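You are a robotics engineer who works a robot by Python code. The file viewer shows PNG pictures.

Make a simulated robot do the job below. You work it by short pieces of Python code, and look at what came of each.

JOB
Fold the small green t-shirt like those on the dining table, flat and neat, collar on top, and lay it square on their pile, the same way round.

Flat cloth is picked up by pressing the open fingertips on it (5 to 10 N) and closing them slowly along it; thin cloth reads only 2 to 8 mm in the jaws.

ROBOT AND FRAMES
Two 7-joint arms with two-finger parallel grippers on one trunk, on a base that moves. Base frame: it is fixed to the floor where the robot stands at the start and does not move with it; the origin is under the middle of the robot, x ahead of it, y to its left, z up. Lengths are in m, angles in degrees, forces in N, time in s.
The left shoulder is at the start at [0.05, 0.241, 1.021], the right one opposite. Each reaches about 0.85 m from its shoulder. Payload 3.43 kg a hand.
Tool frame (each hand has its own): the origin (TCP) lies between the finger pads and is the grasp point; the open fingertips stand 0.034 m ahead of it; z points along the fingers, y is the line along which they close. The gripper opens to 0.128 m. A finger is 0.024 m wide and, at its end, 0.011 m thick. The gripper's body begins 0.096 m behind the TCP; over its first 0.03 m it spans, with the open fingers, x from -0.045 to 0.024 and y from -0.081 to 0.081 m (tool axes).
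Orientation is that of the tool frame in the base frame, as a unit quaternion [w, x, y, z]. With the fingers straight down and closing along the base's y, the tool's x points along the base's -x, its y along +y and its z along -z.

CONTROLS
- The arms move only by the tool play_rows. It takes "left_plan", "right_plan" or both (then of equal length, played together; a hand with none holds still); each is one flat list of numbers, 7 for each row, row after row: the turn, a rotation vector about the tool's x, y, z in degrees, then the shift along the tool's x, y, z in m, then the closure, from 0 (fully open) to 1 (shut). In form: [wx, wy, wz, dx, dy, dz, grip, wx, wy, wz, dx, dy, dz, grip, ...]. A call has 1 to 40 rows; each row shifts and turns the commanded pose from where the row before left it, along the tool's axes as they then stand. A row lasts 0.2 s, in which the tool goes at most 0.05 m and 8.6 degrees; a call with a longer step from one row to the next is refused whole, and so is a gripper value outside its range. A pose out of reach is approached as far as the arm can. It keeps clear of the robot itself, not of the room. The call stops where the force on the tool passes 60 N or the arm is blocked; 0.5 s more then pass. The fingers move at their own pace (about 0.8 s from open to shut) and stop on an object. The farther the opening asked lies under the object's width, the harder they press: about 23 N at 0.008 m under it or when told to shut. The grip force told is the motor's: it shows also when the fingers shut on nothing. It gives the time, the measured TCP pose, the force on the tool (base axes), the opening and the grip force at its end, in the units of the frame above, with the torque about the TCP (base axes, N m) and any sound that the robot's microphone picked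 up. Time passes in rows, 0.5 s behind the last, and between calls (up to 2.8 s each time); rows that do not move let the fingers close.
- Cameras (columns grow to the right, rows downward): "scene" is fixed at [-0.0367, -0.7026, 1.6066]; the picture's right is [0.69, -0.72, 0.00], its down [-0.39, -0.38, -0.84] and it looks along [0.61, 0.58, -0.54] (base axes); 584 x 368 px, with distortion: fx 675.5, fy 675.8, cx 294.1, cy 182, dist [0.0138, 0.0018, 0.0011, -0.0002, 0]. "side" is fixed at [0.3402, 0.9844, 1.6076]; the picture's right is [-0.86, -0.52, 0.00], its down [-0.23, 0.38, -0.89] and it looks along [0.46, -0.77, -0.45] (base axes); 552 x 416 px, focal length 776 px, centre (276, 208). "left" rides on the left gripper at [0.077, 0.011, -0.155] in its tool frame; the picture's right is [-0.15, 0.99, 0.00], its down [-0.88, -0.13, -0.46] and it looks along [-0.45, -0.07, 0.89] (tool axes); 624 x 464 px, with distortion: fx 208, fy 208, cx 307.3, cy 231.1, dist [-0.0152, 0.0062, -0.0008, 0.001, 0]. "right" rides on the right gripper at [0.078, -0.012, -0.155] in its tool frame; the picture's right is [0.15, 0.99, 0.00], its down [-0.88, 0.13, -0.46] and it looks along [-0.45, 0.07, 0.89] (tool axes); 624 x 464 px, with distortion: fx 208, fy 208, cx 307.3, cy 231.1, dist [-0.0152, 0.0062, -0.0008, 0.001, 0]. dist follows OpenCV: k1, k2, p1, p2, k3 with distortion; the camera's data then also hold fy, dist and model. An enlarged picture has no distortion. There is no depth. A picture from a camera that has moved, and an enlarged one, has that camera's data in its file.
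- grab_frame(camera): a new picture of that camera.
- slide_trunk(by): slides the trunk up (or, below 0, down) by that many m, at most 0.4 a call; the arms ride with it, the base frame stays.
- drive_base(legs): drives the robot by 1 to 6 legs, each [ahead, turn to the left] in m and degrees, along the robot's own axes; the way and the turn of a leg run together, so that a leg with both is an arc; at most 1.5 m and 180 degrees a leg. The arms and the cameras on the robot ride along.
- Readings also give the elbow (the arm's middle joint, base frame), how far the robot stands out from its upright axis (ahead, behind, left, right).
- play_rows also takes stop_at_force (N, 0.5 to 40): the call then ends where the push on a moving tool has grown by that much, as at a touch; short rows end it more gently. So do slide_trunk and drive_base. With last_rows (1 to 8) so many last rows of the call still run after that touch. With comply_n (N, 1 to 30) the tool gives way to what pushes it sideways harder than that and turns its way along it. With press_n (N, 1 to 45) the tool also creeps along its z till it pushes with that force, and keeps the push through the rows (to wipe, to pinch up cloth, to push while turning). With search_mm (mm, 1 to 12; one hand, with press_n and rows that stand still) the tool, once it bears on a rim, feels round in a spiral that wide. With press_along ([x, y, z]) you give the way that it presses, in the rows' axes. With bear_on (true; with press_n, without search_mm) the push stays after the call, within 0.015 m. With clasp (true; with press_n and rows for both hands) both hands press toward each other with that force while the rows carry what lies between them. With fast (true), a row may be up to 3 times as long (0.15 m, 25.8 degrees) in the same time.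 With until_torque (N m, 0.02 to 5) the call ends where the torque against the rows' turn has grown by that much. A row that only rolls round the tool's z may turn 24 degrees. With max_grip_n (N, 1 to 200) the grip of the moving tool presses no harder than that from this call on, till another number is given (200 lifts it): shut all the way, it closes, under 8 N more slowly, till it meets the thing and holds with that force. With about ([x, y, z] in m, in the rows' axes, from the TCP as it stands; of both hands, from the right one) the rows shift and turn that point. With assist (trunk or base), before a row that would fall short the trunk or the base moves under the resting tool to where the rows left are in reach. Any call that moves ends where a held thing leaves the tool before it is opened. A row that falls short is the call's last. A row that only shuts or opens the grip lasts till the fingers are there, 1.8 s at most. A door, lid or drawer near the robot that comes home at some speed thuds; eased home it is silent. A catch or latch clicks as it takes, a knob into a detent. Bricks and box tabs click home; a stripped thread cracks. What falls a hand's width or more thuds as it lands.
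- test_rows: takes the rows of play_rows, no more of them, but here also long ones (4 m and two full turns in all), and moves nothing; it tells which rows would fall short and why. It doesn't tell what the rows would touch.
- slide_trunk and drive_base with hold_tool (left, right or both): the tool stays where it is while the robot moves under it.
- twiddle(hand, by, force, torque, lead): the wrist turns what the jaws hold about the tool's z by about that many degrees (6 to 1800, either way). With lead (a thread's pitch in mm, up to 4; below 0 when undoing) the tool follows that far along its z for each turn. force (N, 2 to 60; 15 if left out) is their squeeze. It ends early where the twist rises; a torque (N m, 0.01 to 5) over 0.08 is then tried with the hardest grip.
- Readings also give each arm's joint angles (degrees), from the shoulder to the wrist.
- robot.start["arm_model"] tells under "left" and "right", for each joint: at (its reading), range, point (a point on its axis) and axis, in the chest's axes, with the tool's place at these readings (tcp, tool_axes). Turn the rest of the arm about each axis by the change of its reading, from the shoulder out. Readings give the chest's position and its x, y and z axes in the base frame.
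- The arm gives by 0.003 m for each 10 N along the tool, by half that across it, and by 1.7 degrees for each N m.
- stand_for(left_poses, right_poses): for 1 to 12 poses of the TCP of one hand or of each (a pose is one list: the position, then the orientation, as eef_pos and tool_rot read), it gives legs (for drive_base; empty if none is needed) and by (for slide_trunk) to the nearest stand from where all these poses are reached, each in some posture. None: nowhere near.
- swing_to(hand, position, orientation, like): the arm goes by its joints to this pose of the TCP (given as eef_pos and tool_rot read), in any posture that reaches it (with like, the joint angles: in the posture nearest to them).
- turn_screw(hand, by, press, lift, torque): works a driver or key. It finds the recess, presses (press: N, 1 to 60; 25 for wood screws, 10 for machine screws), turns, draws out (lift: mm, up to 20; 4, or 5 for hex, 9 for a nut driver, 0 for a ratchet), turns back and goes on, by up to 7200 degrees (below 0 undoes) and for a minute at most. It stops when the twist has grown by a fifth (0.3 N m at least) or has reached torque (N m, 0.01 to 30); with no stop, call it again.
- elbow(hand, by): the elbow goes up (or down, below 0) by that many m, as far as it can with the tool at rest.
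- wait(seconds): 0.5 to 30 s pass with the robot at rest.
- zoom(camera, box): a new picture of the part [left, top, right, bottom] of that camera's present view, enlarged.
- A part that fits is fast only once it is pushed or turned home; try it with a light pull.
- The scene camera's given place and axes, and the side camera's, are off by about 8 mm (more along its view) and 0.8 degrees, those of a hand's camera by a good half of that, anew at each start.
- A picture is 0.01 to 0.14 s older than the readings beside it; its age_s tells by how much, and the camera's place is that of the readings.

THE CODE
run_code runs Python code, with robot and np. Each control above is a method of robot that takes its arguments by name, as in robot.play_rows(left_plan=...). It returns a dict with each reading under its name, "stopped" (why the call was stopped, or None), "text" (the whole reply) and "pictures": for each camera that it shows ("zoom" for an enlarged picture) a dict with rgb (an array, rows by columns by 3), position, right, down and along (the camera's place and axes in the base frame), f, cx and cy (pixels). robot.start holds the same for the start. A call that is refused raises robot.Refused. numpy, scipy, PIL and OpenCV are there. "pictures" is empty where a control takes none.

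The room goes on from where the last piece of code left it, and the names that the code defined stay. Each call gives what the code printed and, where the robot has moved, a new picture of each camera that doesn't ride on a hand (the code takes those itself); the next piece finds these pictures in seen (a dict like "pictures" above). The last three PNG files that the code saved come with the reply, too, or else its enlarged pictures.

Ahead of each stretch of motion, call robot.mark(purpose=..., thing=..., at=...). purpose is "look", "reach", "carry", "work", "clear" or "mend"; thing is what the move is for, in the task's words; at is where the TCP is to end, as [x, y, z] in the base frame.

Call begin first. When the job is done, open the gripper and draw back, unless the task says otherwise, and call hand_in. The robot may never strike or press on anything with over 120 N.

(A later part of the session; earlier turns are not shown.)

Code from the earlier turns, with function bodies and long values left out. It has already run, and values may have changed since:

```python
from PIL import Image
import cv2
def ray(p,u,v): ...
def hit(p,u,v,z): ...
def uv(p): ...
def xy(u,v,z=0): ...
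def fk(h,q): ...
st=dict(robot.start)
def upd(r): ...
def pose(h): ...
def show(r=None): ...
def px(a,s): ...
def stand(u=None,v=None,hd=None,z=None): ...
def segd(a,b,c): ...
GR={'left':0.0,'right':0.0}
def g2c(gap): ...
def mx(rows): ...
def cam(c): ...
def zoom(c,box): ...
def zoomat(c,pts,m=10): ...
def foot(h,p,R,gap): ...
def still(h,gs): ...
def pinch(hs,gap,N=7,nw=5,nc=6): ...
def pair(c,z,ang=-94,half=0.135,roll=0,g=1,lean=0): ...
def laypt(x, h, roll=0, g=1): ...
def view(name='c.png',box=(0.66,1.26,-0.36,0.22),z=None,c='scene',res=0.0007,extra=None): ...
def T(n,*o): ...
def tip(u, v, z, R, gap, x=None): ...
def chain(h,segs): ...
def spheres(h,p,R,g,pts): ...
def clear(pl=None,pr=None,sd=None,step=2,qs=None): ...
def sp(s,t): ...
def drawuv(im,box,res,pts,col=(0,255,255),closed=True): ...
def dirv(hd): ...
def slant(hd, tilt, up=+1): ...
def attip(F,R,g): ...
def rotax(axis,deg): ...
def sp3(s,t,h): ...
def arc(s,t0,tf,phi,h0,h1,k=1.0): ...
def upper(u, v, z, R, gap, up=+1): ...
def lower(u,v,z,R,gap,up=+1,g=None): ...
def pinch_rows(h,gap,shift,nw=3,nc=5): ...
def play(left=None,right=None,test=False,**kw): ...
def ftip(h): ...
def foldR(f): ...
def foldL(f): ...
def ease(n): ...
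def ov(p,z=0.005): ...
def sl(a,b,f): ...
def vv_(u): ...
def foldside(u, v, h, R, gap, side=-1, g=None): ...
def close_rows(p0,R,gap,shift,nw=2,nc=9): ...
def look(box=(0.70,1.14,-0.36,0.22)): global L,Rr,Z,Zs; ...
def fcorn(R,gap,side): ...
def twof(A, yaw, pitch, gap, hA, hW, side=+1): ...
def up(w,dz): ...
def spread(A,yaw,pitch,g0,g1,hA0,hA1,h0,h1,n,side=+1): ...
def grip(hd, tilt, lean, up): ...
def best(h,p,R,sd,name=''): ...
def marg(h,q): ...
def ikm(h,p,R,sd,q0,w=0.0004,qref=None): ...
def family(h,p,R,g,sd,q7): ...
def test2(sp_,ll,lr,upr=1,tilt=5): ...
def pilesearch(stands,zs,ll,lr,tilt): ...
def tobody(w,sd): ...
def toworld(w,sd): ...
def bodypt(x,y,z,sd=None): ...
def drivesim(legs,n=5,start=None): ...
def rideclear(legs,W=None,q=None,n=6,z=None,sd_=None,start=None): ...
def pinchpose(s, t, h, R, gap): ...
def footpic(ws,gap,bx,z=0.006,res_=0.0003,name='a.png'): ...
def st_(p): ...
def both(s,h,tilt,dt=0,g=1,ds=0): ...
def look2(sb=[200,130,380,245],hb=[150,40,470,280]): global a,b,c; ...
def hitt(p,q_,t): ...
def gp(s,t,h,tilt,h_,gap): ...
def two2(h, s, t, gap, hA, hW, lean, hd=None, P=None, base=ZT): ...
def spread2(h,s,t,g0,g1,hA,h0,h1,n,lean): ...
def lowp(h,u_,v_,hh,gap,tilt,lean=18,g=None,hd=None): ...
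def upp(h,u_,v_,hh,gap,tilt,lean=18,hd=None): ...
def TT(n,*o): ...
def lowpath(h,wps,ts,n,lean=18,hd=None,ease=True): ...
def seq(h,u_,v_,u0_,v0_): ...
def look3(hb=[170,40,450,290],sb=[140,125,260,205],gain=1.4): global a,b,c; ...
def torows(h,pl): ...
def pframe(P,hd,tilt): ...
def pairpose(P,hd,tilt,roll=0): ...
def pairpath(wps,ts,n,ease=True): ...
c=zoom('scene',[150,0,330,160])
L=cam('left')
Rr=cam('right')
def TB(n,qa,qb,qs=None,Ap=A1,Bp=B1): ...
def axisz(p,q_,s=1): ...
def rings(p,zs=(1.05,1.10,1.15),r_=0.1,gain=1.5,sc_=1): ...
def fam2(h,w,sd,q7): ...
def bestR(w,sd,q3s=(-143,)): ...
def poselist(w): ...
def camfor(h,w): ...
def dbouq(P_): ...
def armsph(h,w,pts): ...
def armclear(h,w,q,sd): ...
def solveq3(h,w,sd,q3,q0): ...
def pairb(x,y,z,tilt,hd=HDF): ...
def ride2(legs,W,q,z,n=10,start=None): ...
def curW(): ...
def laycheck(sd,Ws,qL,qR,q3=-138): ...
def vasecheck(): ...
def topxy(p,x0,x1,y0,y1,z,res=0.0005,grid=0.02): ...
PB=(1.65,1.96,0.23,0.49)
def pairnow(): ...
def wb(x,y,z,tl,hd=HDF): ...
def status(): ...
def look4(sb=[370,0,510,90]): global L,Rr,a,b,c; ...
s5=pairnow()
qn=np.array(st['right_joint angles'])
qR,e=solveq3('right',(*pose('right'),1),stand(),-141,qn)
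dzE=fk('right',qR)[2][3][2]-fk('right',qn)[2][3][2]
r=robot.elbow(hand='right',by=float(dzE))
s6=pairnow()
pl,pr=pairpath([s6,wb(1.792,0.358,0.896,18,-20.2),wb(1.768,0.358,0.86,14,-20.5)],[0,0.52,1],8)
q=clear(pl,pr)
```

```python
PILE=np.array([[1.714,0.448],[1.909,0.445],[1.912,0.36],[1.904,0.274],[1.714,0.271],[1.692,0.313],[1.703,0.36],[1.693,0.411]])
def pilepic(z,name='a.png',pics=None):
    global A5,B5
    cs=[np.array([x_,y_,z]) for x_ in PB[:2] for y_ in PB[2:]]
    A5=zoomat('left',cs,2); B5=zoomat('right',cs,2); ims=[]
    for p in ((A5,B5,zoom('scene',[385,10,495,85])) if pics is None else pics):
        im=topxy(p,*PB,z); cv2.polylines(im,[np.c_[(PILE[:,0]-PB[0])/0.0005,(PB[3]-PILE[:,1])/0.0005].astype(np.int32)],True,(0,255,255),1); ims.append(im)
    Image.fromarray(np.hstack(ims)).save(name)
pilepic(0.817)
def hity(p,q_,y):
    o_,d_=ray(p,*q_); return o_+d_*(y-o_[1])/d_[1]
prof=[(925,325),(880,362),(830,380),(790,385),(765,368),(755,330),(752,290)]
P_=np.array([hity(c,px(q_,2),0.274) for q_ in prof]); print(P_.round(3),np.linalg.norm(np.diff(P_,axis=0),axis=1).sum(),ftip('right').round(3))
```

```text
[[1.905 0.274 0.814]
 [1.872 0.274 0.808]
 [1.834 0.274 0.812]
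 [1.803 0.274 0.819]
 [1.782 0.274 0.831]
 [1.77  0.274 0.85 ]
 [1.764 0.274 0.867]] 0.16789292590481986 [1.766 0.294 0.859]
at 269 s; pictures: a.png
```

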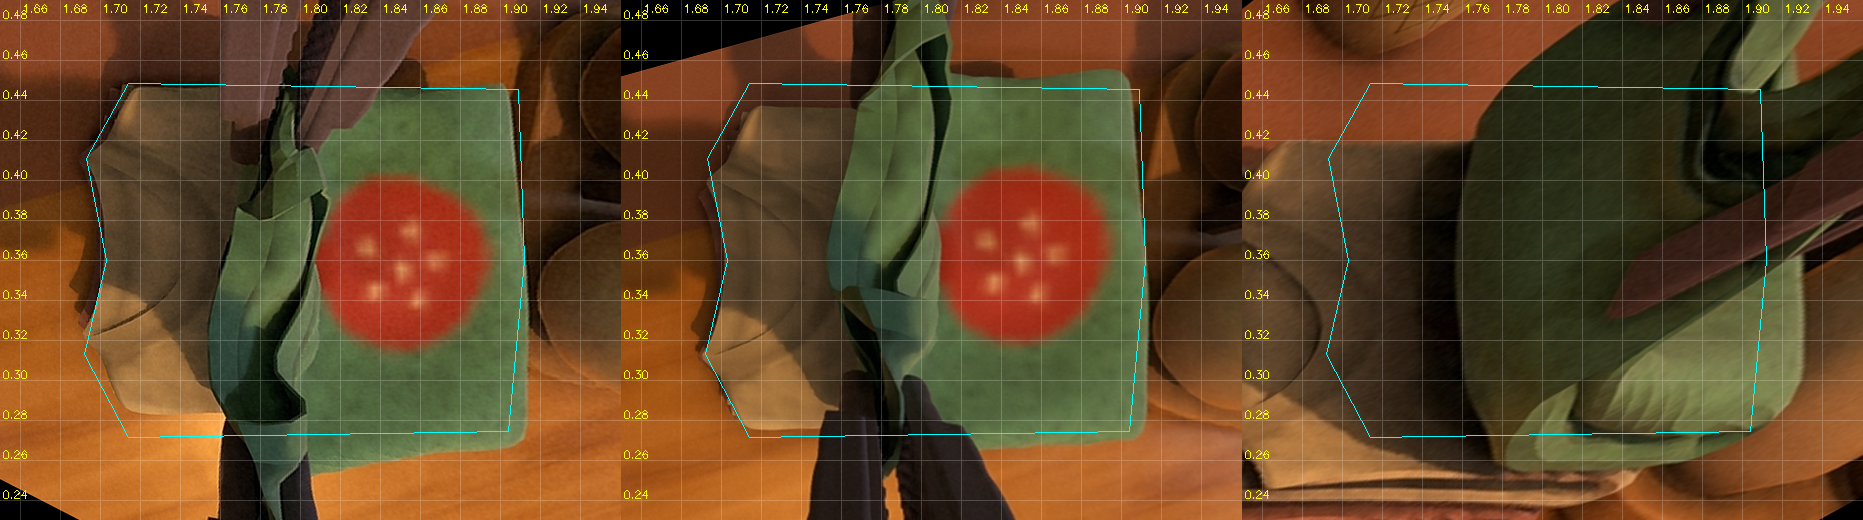

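```python
s7=pairnow()
pl1,pr1=pairpath([s7,wb(1.752,0.359,0.828,12,-20.0)],[0,1],5)
def relseq(h,w0,gap=0.04):
    upv=-1 if h=='left' else 1; i=0 if h=='left' else 1
    F0=w0[0]+w0[1][:,2]*0.034; low0=F0-w0[1][:,1]*upv*0.0055
    out=[]
    for g_ in(0.018,0.028,0.036,gap): out.append((low0-w0[1]@np.array([0,-upv*g_/2,0.034]),w0[1],g2c(min(g_+0.008,gap))))
    up0=low0+w0[1][:,1]*upv*gap
    n=10; x=np.arange(1,n+1)/n; x=0.5*x+0.5*(3*x**2-2*x**3)
    for f in x:
        R=pairpose(np.zeros(3),-20.0,12-22*f)[i][1]
        P_=np.array([up0[0]+(1.686-up0[0])*f,F0[1],np.interp(f,[0,0.35,1],[up0[2],0.829,0.826])])
        out.append((P_-R@np.array([0,upv*gap/2,0.034]),R,g2c(gap)))
    return out
pl2=relseq('left',pl1[-1]); pr2=relseq('right',pr1[-1])
qn=np.array(st['right_joint angles'])
for w in (pr1+pr2)[::2]+[pr2[-1]]:
    qq,e=solveq3('right',w,stand(),-125,qn); print(armclear('right',w,qq,stand()),round(e,3),round(min((w[0]+fcorn(w[1],0.128*(1-w[2]),s_))[:,2].min() for s_ in(-1,1)),4))
clear(pl1+pl2,pr1+pr2); play(pl1+pl2,pr1+pr2,test=True)
```

```text
(0.02, 46, 0.15, [1.44, -0.188, 1.242]) 0.0 0.8485
(0.019, 46, 0.156, [1.441, -0.188, 1.235]) 0.0 0.8336
(0.017, 38, 0.161, [1.442, -0.188, 1.229]) 0.0 0.8217
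(0.017, 38, 0.136, [1.45, -0.187, 1.229]) 0.0 0.8198
(0.016, 38, 0.129, [1.456, -0.186, 1.228]) 0.0 0.8206
(0.018, 46, 0.142, [1.455, -0.186, 1.23]) 0.0 0.8212
(0.018, 46, 0.163, [1.455, -0.186, 1.23]) 0.0 0.8225
(0.018, 46, 0.179, [1.455, -0.186, 1.231]) 0.0 0.8243
(0.018, 46, 0.185, [1.455, -0.186, 1.23]) 0.0 0.8226
(0.017, 38, 0.189, [1.456, -0.186, 1.229]) 0.0 0.8214
(0.017, 38, 0.189, [1.456, -0.186, 1.229]) 0.0 0.8214
{'arms': (np.float64(0.038), 0, (25, 25)), 'obs': (np.float64(-0.002), 8, 'right', 36), 'ik': (np.float64(0.0), 18, 'right')} {'left': array([  78.,   -5., -104.,   72.,  -91.,   52.,   10.]), 'right': array([  88.,   43., -115.,   68.,  -64.,   75.,  -93.])}
[(2.7, 0.011), (2.7, 0.0107)] every row is in reach
at 269 s; pictures: scene, side
```

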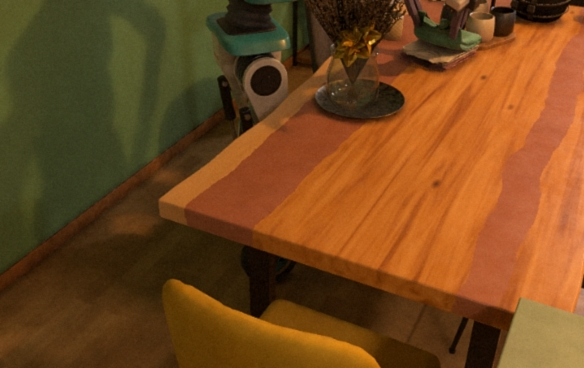

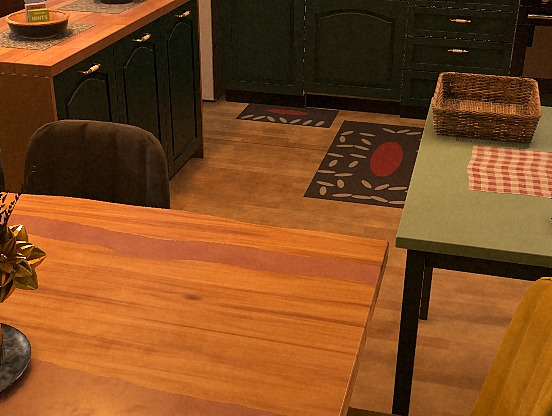

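```python
robot.mark(purpose='carry',thing='small green t-shirt (onto the pile)',at=list(pr1[-1][0]))
play(pl1,pr1); status()
look4(); Vn=vasecheck(); pilepic(0.817)
```

```text
t 270.4 stopped None base [1.3723, 0.7781, -26.0] uv [1.5428 0.3294] chest z 1.2314 out [0.61, 0.28, 0.3, 0.51]
  left tcp uv [ 1.7973 -0.1104  0.8614] F [2.6, 0.7, 4.9] gap 0.0074 gf 21.5 elb uv [1.9148 0.2099 1.222 ] q [90.2, -9.8, -120.7, 73.4, -102.3, 45.7, 23.7]
  right tcp uv [ 1.7494 -0.2515  0.8591] F [1.4, -1.4, 0.0] gap 0.0078 gf 22.5 elb uv [ 1.4434 -0.1877  1.227 ] q [91.7, 43.4, -123.8, 70.9, -55.5, 49.7, -102.2]
R (0.015, 38, 0.161, [1.443, -0.187, 1.227]) L (0.195, 25, 0.073, [1.915, 0.21, 1.222]) chest 1.2314
vase shift px [-0.01 -0.  ]
at 270 s; pictures: scene, side, b.png, h.png, a.png
```

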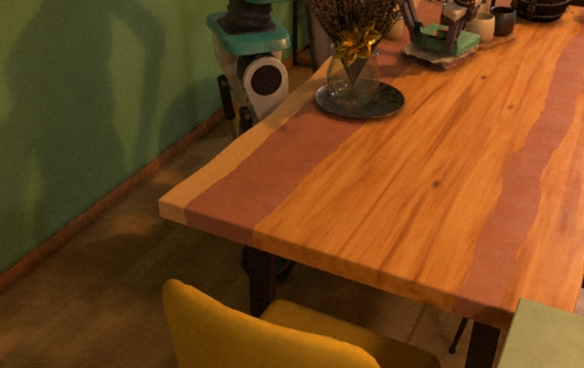

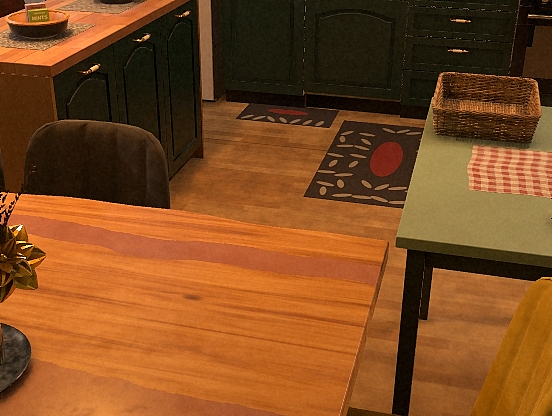

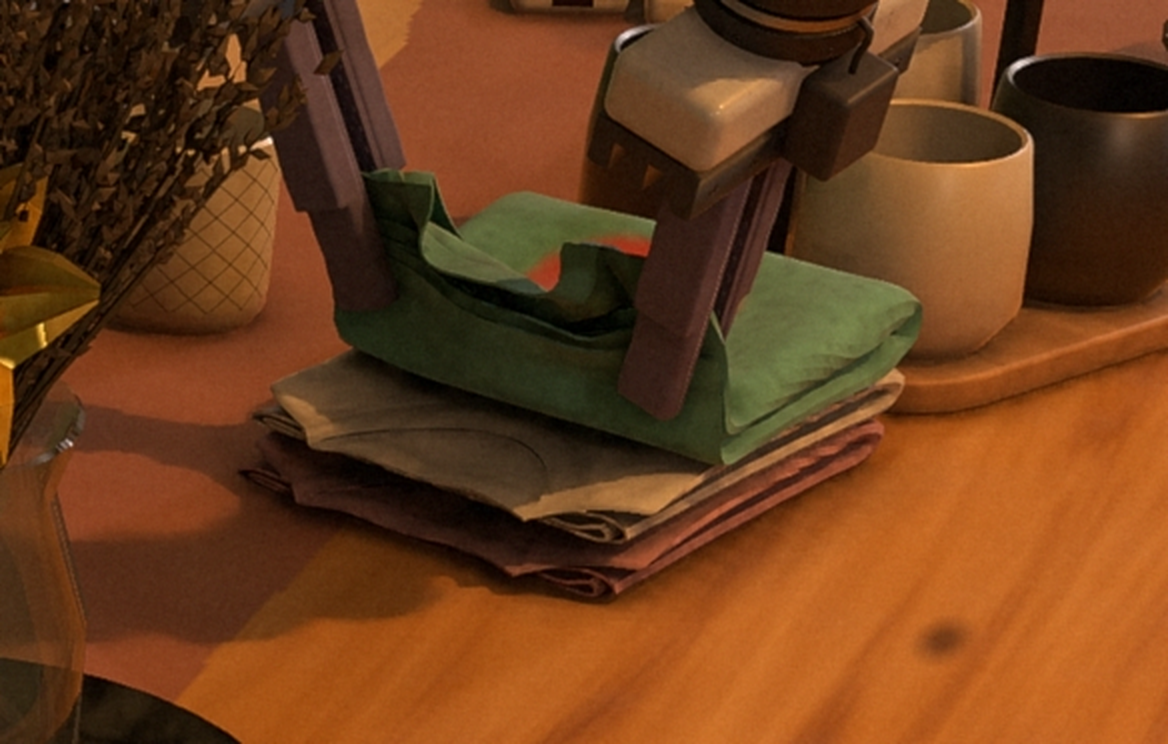

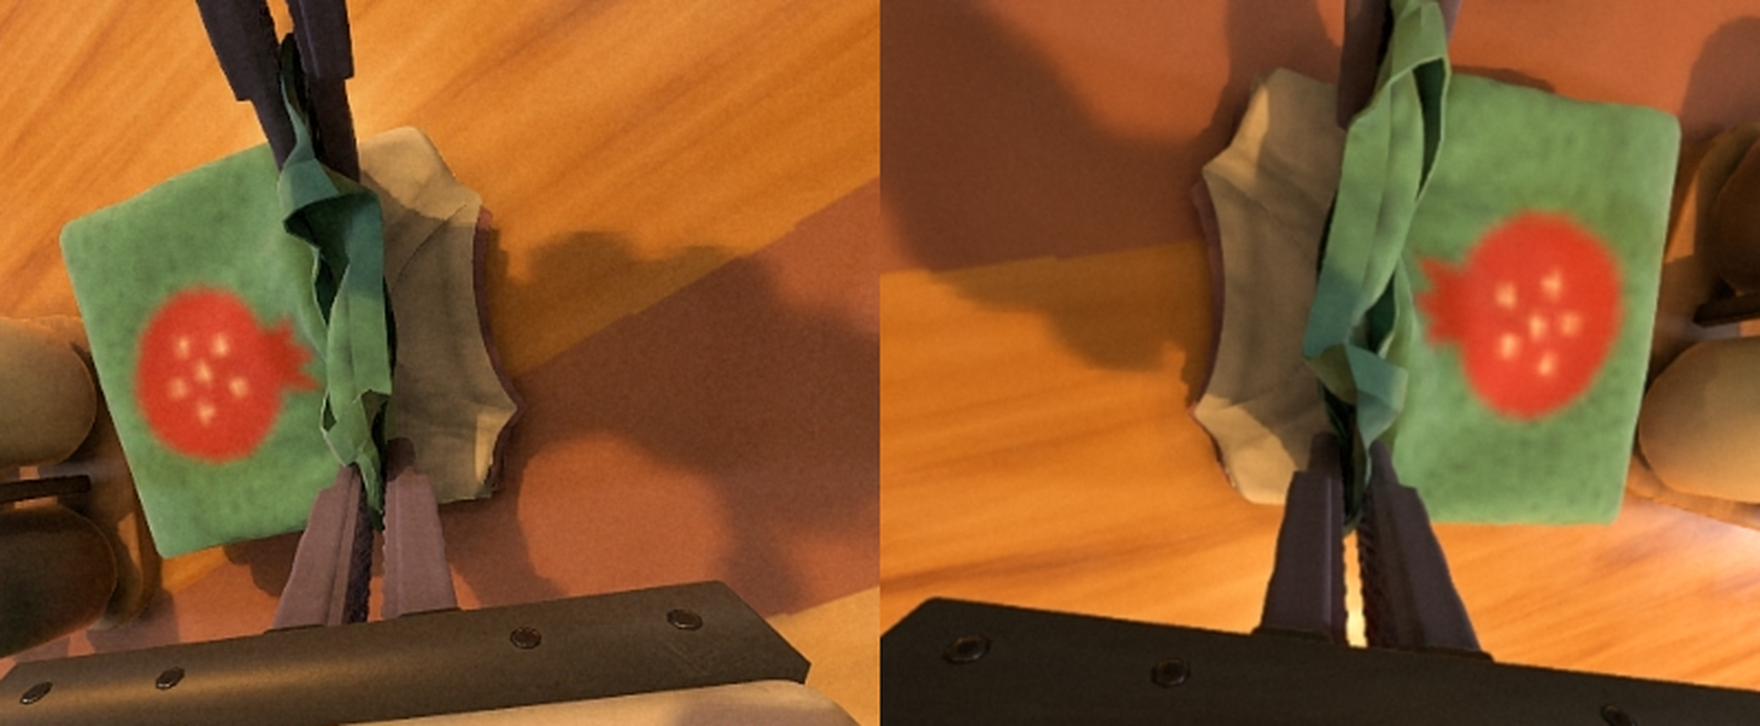

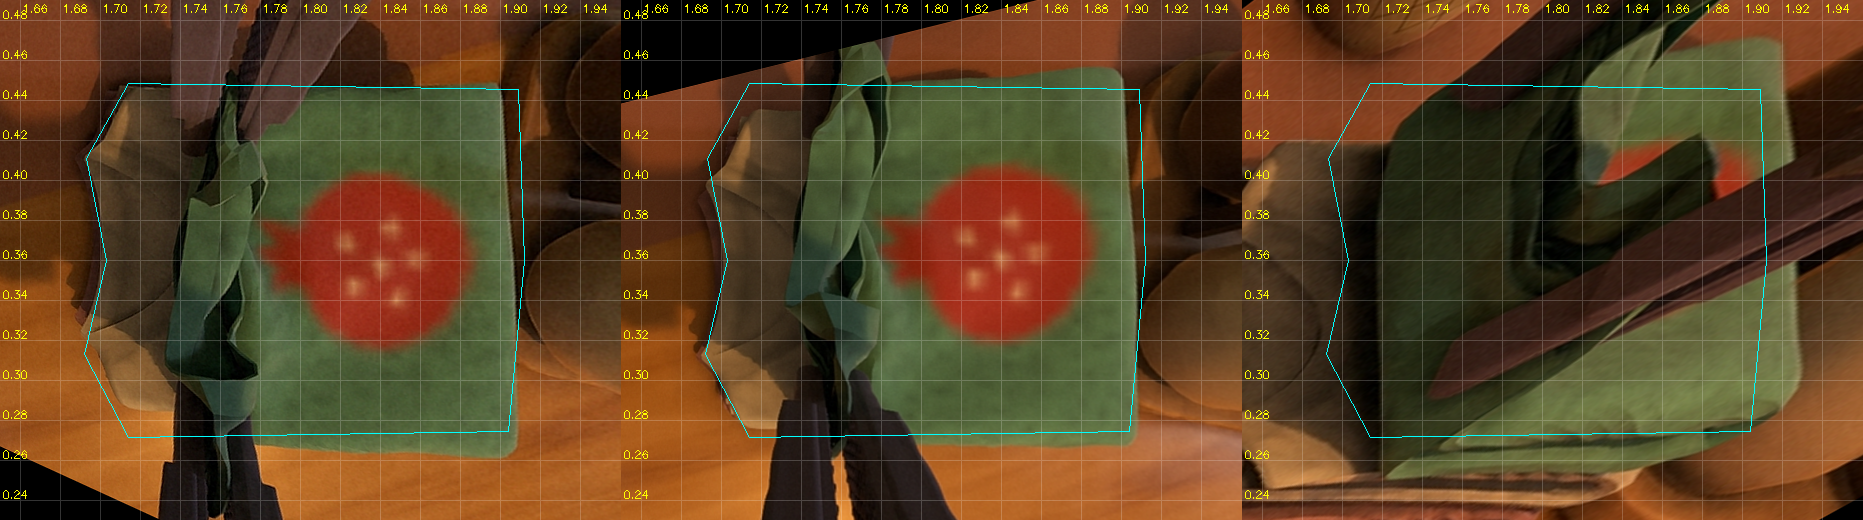

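```python
robot.mark(purpose='clear',thing='small green t-shirt (on the pile)',at=list(pr2[-1][0]))
play(pl2[:8],pr2[:8]); status()
look4(); Vn=vasecheck()
```

```text
t 272.4 stopped None base [1.3723, 0.7781, -26.0] uv [1.5428 0.3294] chest z 1.2314 out [0.61, 0.28, 0.3, 0.5]
  left tcp uv [ 1.7781 -0.1036  0.8595] F [1.8, 1.3, 1.8] gap 0.0393 gf 0.1 elb uv [1.9241 0.2164 1.209 ] q [87.6, -7.5, -116.8, 72.6, -95.3, 45.3, 17.4]
  right tcp uv [ 1.7305 -0.2441  0.8606] F [0.0, -2.1, 0.1] gap 0.0397 gf 0.0 elb uv [ 1.4531 -0.1866  1.2309] q [92.6, 41.5, -124.8, 68.8, -55.4, 57.5, -100.0]
R (0.019, 38, 0.164, [1.453, -0.186, 1.231]) L (0.2, 25, 0.078, [1.924, 0.217, 1.21]) chest 1.2314
vase shift px [ 0.01 -0.  ]
at 273 s; pictures: scene, side, b.png, h.png
```

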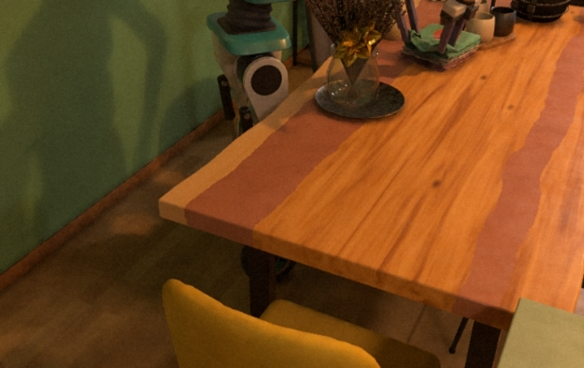

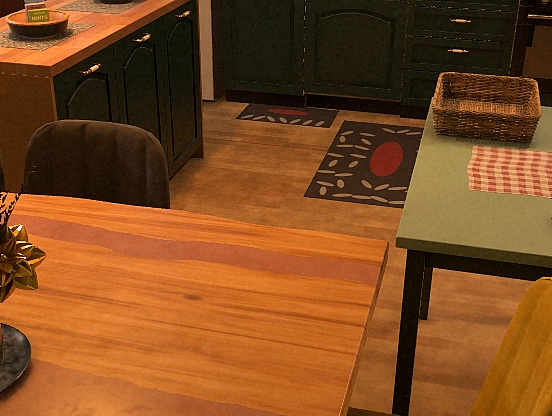

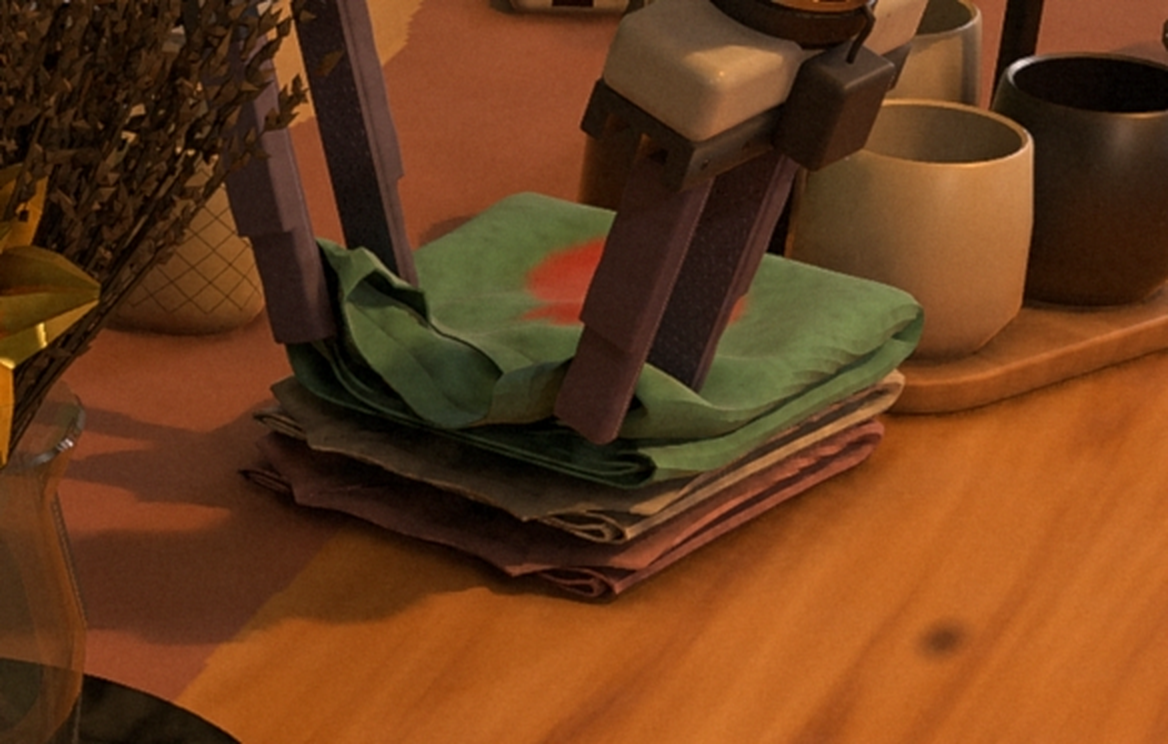

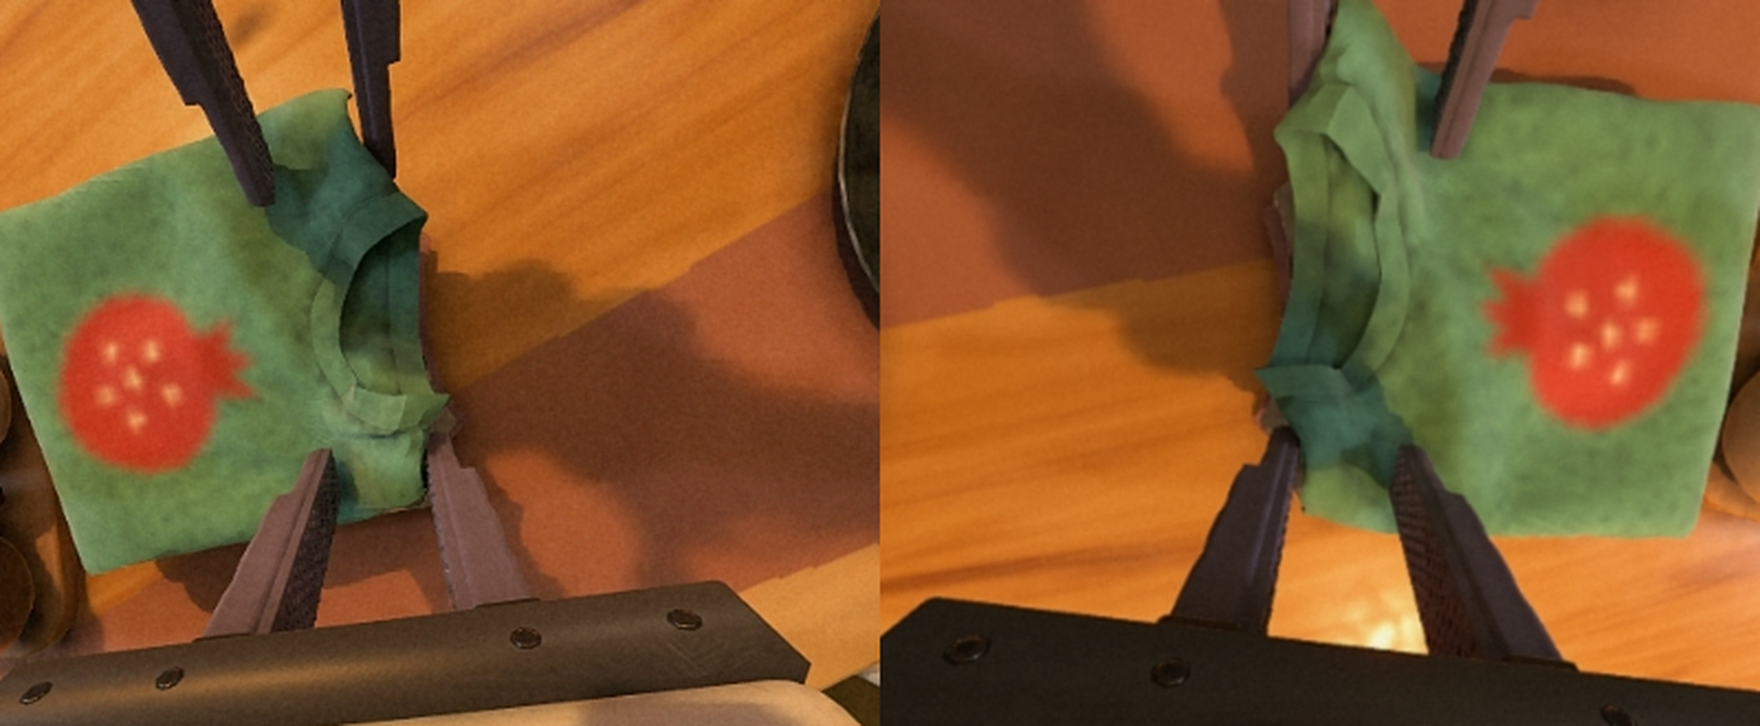

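```python
status(); look4(); vasecheck()
print(len(pl2),len(pr2))
```

```text
R (0.019, 38, 0.164, [1.453, -0.186, 1.231]) L (0.2, 25, 0.078, [1.924, 0.217, 1.21]) chest 1.2314
vase shift px [0.01 0.01]
14 14
at 273 s; pictures: b.png, h.png
```

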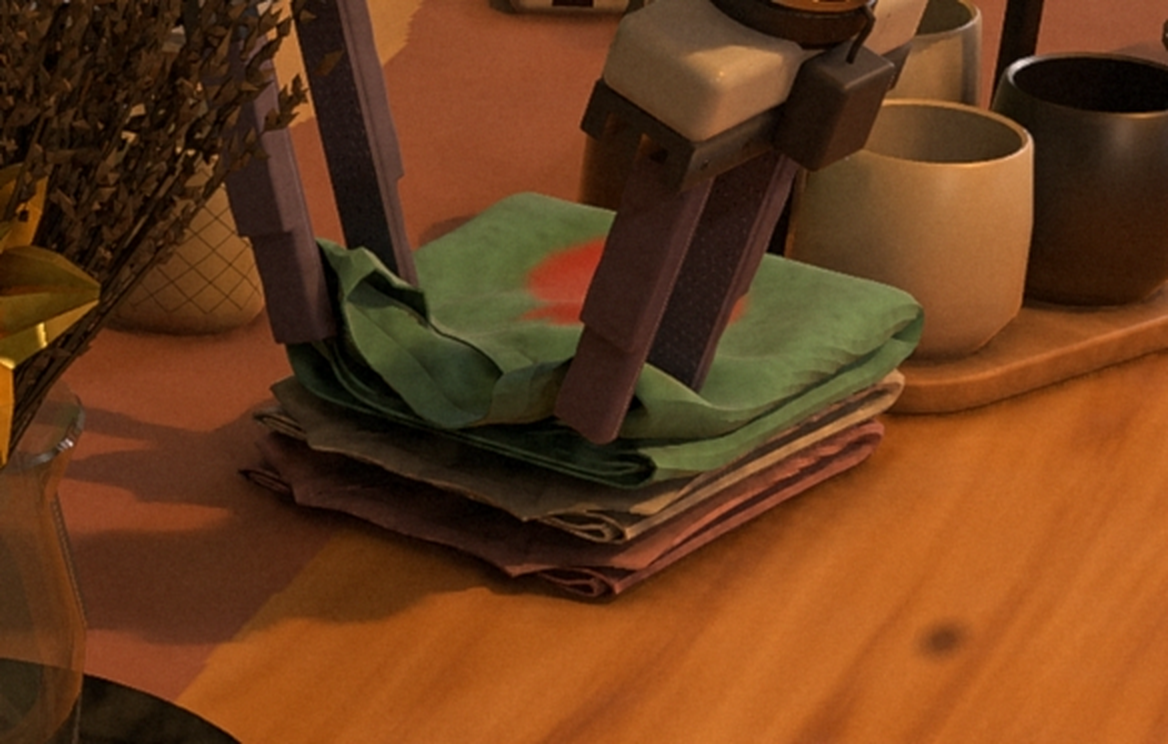

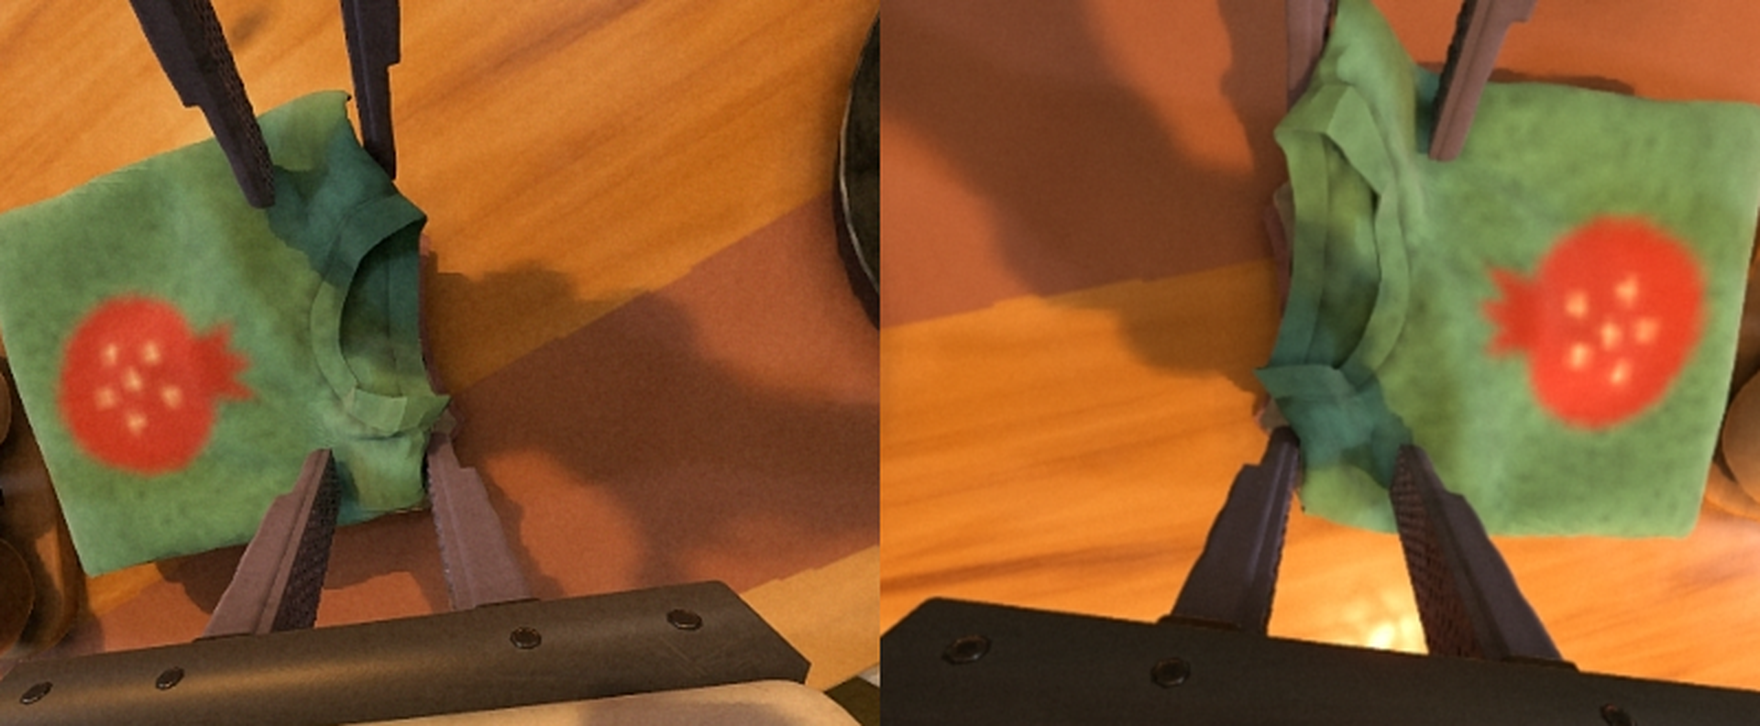

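```python
for i in range(6,14):
    for h,pl_ in (('left',pl2),('right',pr2)):
        p,R,g=pl_[i]; gap=0.128*(1-g)
        upv=-1 if h=='left' else 1
        Cf=fcorn(R,gap,upv)+p; Cr=fcorn(R,gap,-upv)+p
        print(i,h,np.round(p,3),round(g,2),'front',np.round(Cf.mean(0),3),round(Cf[:,2].min(),3),'rear',np.round(Cr.mean(0),3),round(Cr[:,2].min(),3))
print(pose('left'),pose('right'))
```

```text
6 left [1.738 0.436 0.86 ] 0.69 front [1.765 0.422 0.832] 0.827 rear [1.717 0.426 0.826] 0.821
6 right [1.735 0.288 0.861] 0.69 front [1.763 0.295 0.831] 0.827 rear [1.715 0.299 0.825] 0.822
7 left [1.728 0.436 0.859] 0.69 front [1.753 0.422 0.829] 0.825 rear [1.705 0.426 0.826] 0.821
7 right [1.725 0.288 0.86 ] 0.69 front [1.752 0.295 0.829] 0.826 rear [1.703 0.299 0.826] 0.823
8 left [1.717 0.436 0.86 ] 0.69 front [1.741 0.422 0.828] 0.824 rear [1.692 0.426 0.827] 0.823
8 right [1.714 0.288 0.861] 0.69 front [1.74  0.295 0.828] 0.825 rear [1.691 0.299 0.828] 0.824
9 left [1.706 0.436 0.86 ] 0.69 front [1.728 0.422 0.828] 0.824 rear [1.68  0.426 0.829] 0.825
9 right [1.703 0.288 0.861] 0.69 front [1.727 0.295 0.828] 0.824 rear [1.679 0.299 0.829] 0.826
10 left [1.695 0.436 0.86 ] 0.69 front [1.716 0.422 0.827] 0.823 rear [1.668 0.426 0.83 ] 0.826
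10 right [1.693 0.288 0.861] 0.69 front [1.716 0.295 0.827] 0.823 rear [1.667 0.299 0.831] 0.827
11 left [1.686 0.436 0.86 ] 0.69 front [1.706 0.422 0.826] 0.822 rear [1.657 0.426 0.831] 0.827
11 right [1.684 0.287 0.862] 0.69 front [1.705 0.295 0.826] 0.823 rear [1.657 0.299 0.832] 0.828
12 left [1.678 0.436 0.861] 0.69 front [1.697 0.422 0.826] 0.821 rear [1.649 0.426 0.833] 0.828
12 right [1.677 0.287 0.862] 0.69 front [1.697 0.295 0.826] 0.822 rear [1.648 0.299 0.833] 0.829
13 left [1.672 0.436 0.861] 0.69 front [1.69  0.422 0.825] 0.821 rear [1.642 0.426 0.833] 0.829
13 right [1.671 0.287 0.862] 0.69 front [1.69  0.295 0.825] 0.821 rear [1.642 0.299 0.834] 0.83
(array([1.727 , 0.4359, 0.8595]), array([[-0.0933, -0.9945,  0.0477],
       [-0.9334,  0.0707, -0.3517],
       [ 0.3464, -0.0774, -0.9349]])) (array([1.7238, 0.2876, 0.8606]), array([[ 0.0531,  0.9946,  0.0888],
       [ 0.959 , -0.0756,  0.273 ],
       [ 0.2782,  0.0707, -0.9579]]))
at 273 s; pictures: none, as the robot has not moved
```

```python
robot.mark(purpose='work',thing='small green t-shirt (brush the shoulders flat)',at=[float(x) for x in pl2[-1][0]])
r=play(pl2[8:],pr2[8:]); status(); look4(); vasecheck(); pilepic(0.817)
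```

```text
t 274.2 stopped None base [1.3723, 0.7781, -26.0] uv [1.5428 0.3294] chest z 1.2311 out [0.6, 0.28, 0.3, 0.5]
  left tcp uv [ 1.7259 -0.0878  0.86  ] F [3.5, -1.6, 1.0] gap 0.0393 gf 0.0 elb uv [1.9253 0.2202 1.187 ] q [83.1, -6.7, -111.1, 71.2, -83.4, 46.9, 9.4]
  right tcp uv [ 1.6806 -0.2279  0.8613] F [-0.4, -1.6, -0.1] gap 0.0397 gf 0.1 elb uv [ 1.4554 -0.1863  1.227 ] q [91.5, 41.0, -123.5, 67.4, -58.5, 71.7, -95.0]
R (0.014, 38, 0.188, [1.456, -0.186, 1.226]) L (0.173, 23, 0.077, [1.925, 0.22, 1.187]) chest 1.2311
vase shift px [-0.01  0.01]
at 274 s; pictures: scene, side, b.png, h.png, a.png
```

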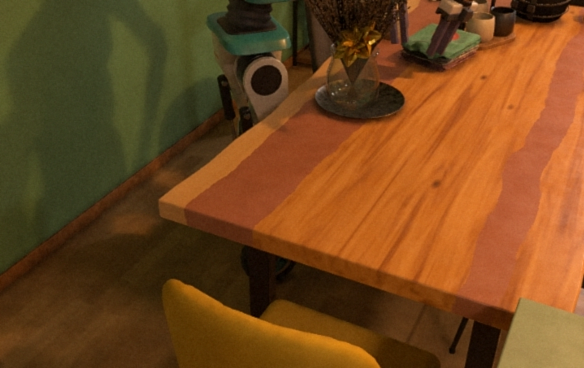

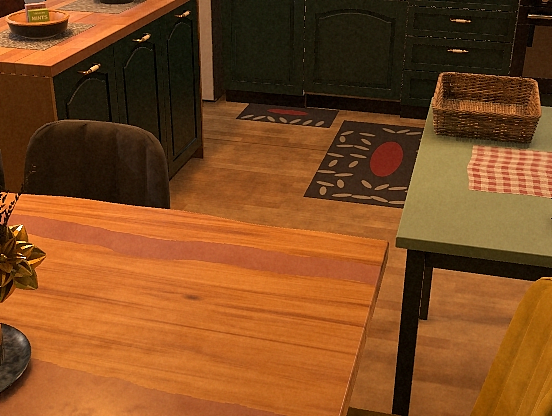

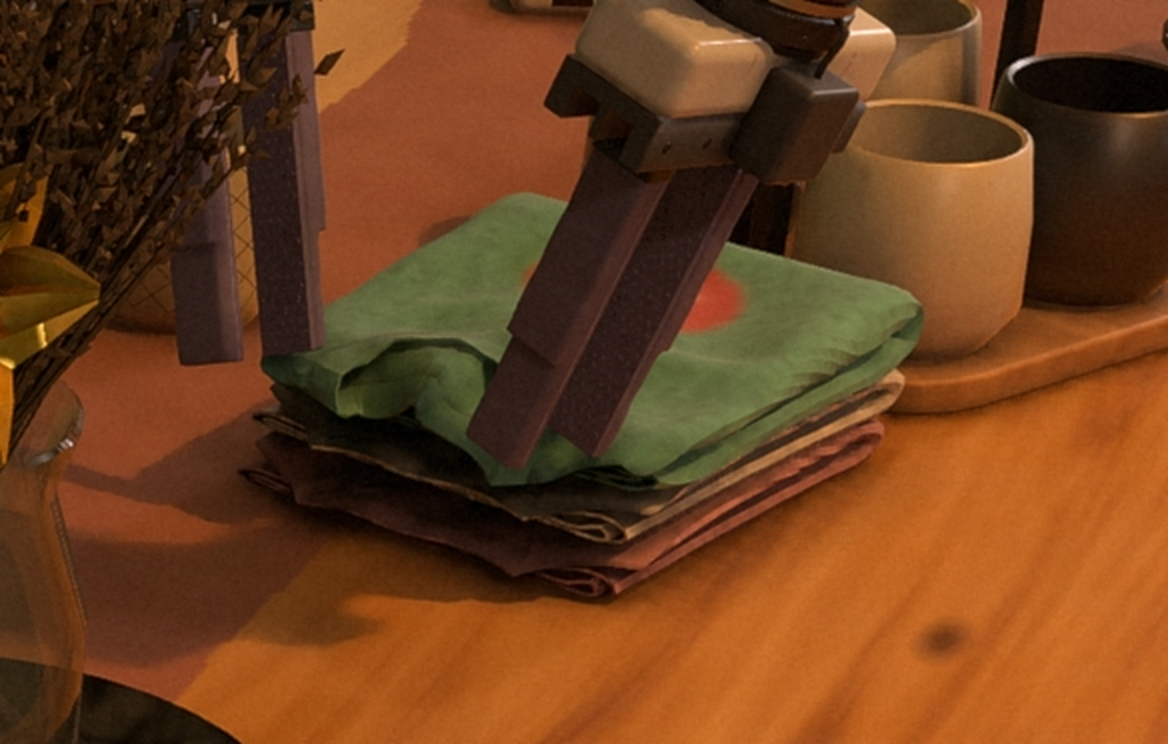

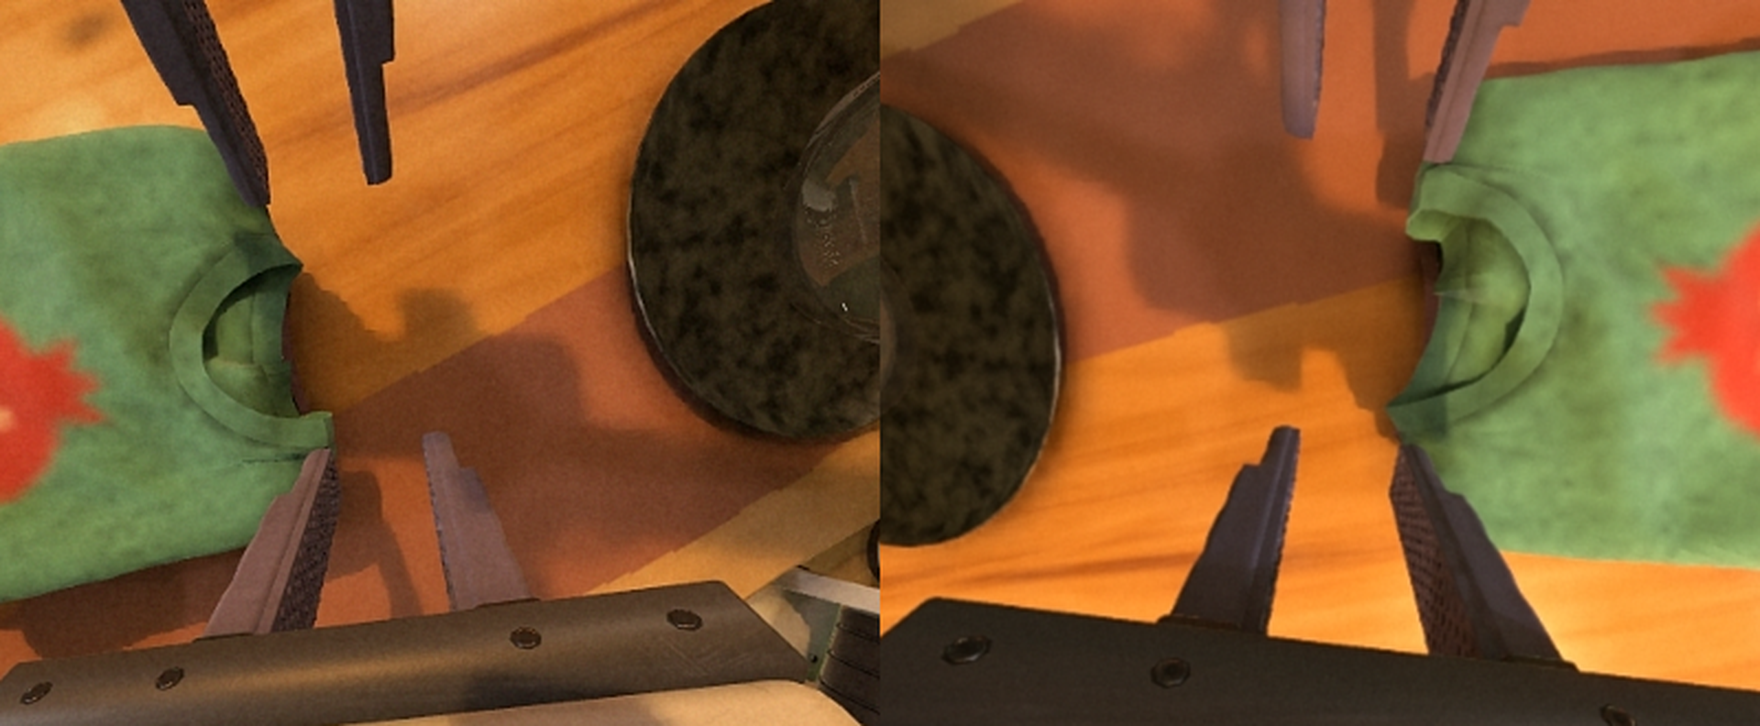

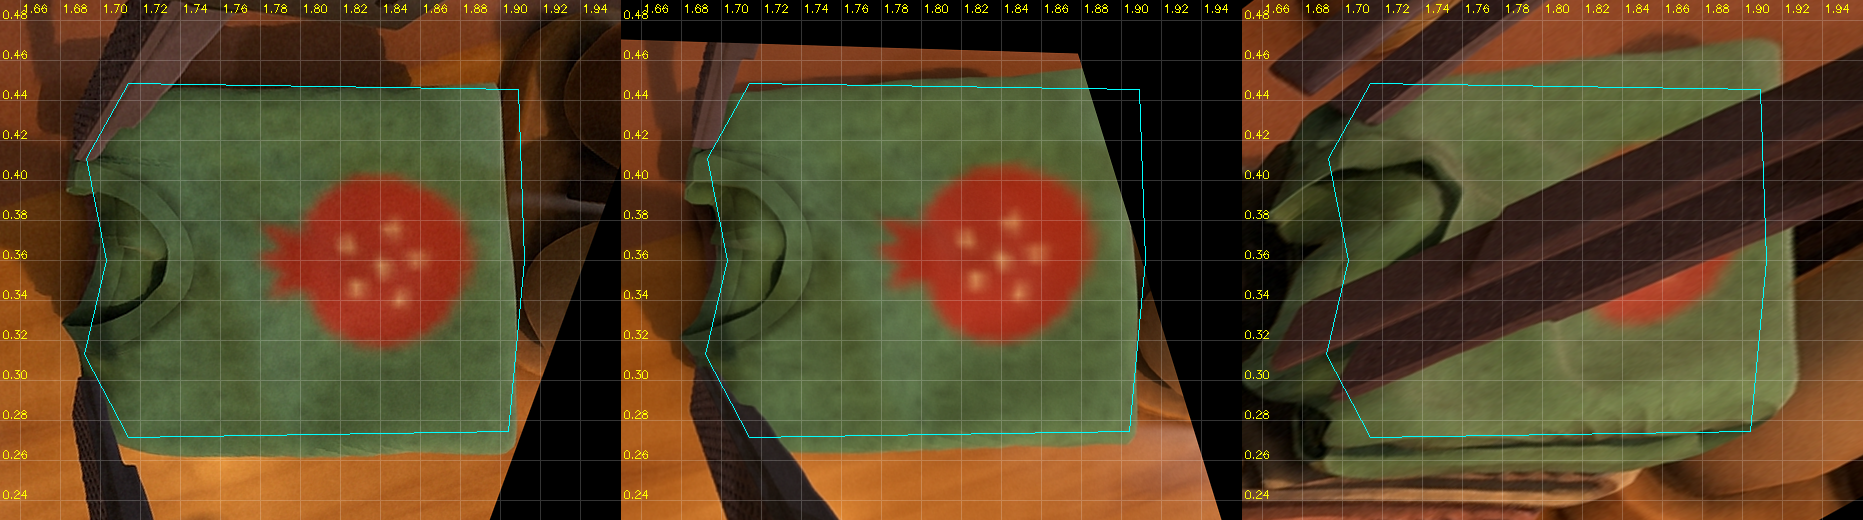

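```python
pn=pairnow(); print(np.round(pn,3)); P0=xy(*pn[:3]); print(P0)
sd=stand(); W_,q_=curW()
def mk(x,y,z,tilt):
    W=pairpose(np.array([x,y,z]),pn[3],tilt); return [(w[0],w[1],GR['left']) for w in W]
wp=[list(pn[:3])+[pn[3],pn[4]], list(uv(np.array([P0[0]+0.002,P0[1],P0[2]+0.05])))+[pn[3],pn[4]+2], list(uv(np.array([P0[0]+0.04,P0[1]+0.01,P0[2]+0.16])))+[pn[3],8], list(uv(np.array([P0[0]+0.06,P0[1]+0.02,P0[2]+0.26])))+[pn[3],18]]
pl3,pr3=pairpath(wp,[0,0.22,0.62,1],9)
pl3=[(p,R,GR['left']) for p,R,g in pl3]; pr3=[(p,R,GR['right']) for p,R,g in pr3]
qr=q_['right'].copy(); ql=q_['left'].copy()
for i in range(9):
    qr,e=solveq3('right',pr3[i],sd,-124,qr); ql,e2=solveq3('left',pl3[i],sd,-111,ql)
    print(i,np.round(pr3[i][0],3),round(e,4),armclear('right',pr3[i],qr,sd),np.round(qr),'|',round(e2,4),armclear('left',pl3[i],ql,sd))
clear(pl3,pr3); play(pl3,pr3,test=True)
```

```text
[  1.698  -0.157   0.829 -20.125 -10.231]
[1.6663 0.3607 0.8288]
0 [1.67  0.287 0.875] 0.0 (0.02, 46, 0.197, [1.449, -0.187, 1.236]) [  94.   42. -124.   69.  -58.   72.  -94.] | 0.0 (0.169, 23, 0.091, [1.93, 0.221, 1.202])
1 [1.67  0.288 0.898] 0.0 (0.023, 46, 0.21, [1.439, -0.188, 1.249]) [  97.   44. -124.   72.  -59.   73.  -93.] | 0.0 (0.159, 22, 0.1, [1.932, 0.221, 1.222])
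2 [1.673 0.288 0.929] 0.0 (0.026, 47, 0.225, [1.424, -0.187, 1.265]) [ 102.   46. -124.   77.  -59.   74.  -92.] | 0.0 (0.152, 22, 0.109, [1.932, 0.222, 1.251])
3 [1.684 0.292 0.967] 0.0 (0.027, 47, 0.223, [1.404, -0.185, 1.284]) [ 107.   50. -124.   82.  -59.   72.  -91.] | 0.0 (0.154, 22, 0.121, [1.93, 0.226, 1.288])
4 [1.696 0.297 1.006] 0.0 (0.029, 47, 0.227, [1.384, -0.181, 1.299]) [ 113.   53. -124.   87.  -58.   69.  -90.] | 0.0 (0.156, 22, 0.14, [1.923, 0.233, 1.325])
5 [1.704 0.3   1.042] 0.0 (0.03, 47, 0.23, [1.371, -0.176, 1.312]) [ 118.   54. -124.   89.  -58.   68.  -89.] | 0.0 (0.157, 22, 0.164, [1.914, 0.241, 1.357])
6 [1.709 0.303 1.074] 0.0 (0.031, 47, 0.239, [1.361, -0.171, 1.322]) [ 122.   55. -124.   91.  -57.   68.  -89.] | 0.0 (0.159, 22, 0.187, [1.904, 0.25, 1.384])
7 [1.712 0.306 1.1  ] 0.0 (0.032, 47, 0.249, [1.355, -0.167, 1.331]) [ 125.   56. -124.   92.  -56.   68.  -88.] | 0.0 (0.163, 22, 0.207, [1.895, 0.259, 1.404])
8 [1.714 0.308 1.119] 0.0 (0.033, 47, 0.258, [1.352, -0.165, 1.337]) [ 128.   56. -124.   92.  -55.   69.  -88.] | 0.0 (0.168, 22, 0.222, [1.889, 0.266, 1.417])
{'arms': (np.float64(0.038), 0, (25, 25)), 'obs': (np.float64(0.012), 0, 'right', 36), 'ik': (np.float64(0.0), 8, 'right')} {'left': array([115.,  -2., -97.,  90., -89.,  71.,  22.]), 'right': array([ 114.,   59., -105.,   92.,  -64.,   76.,  -84.])}
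[(6.6, 0.041), (6.6, 0.0413)] every row is in reach
at 274 s; pictures: scene, side
```

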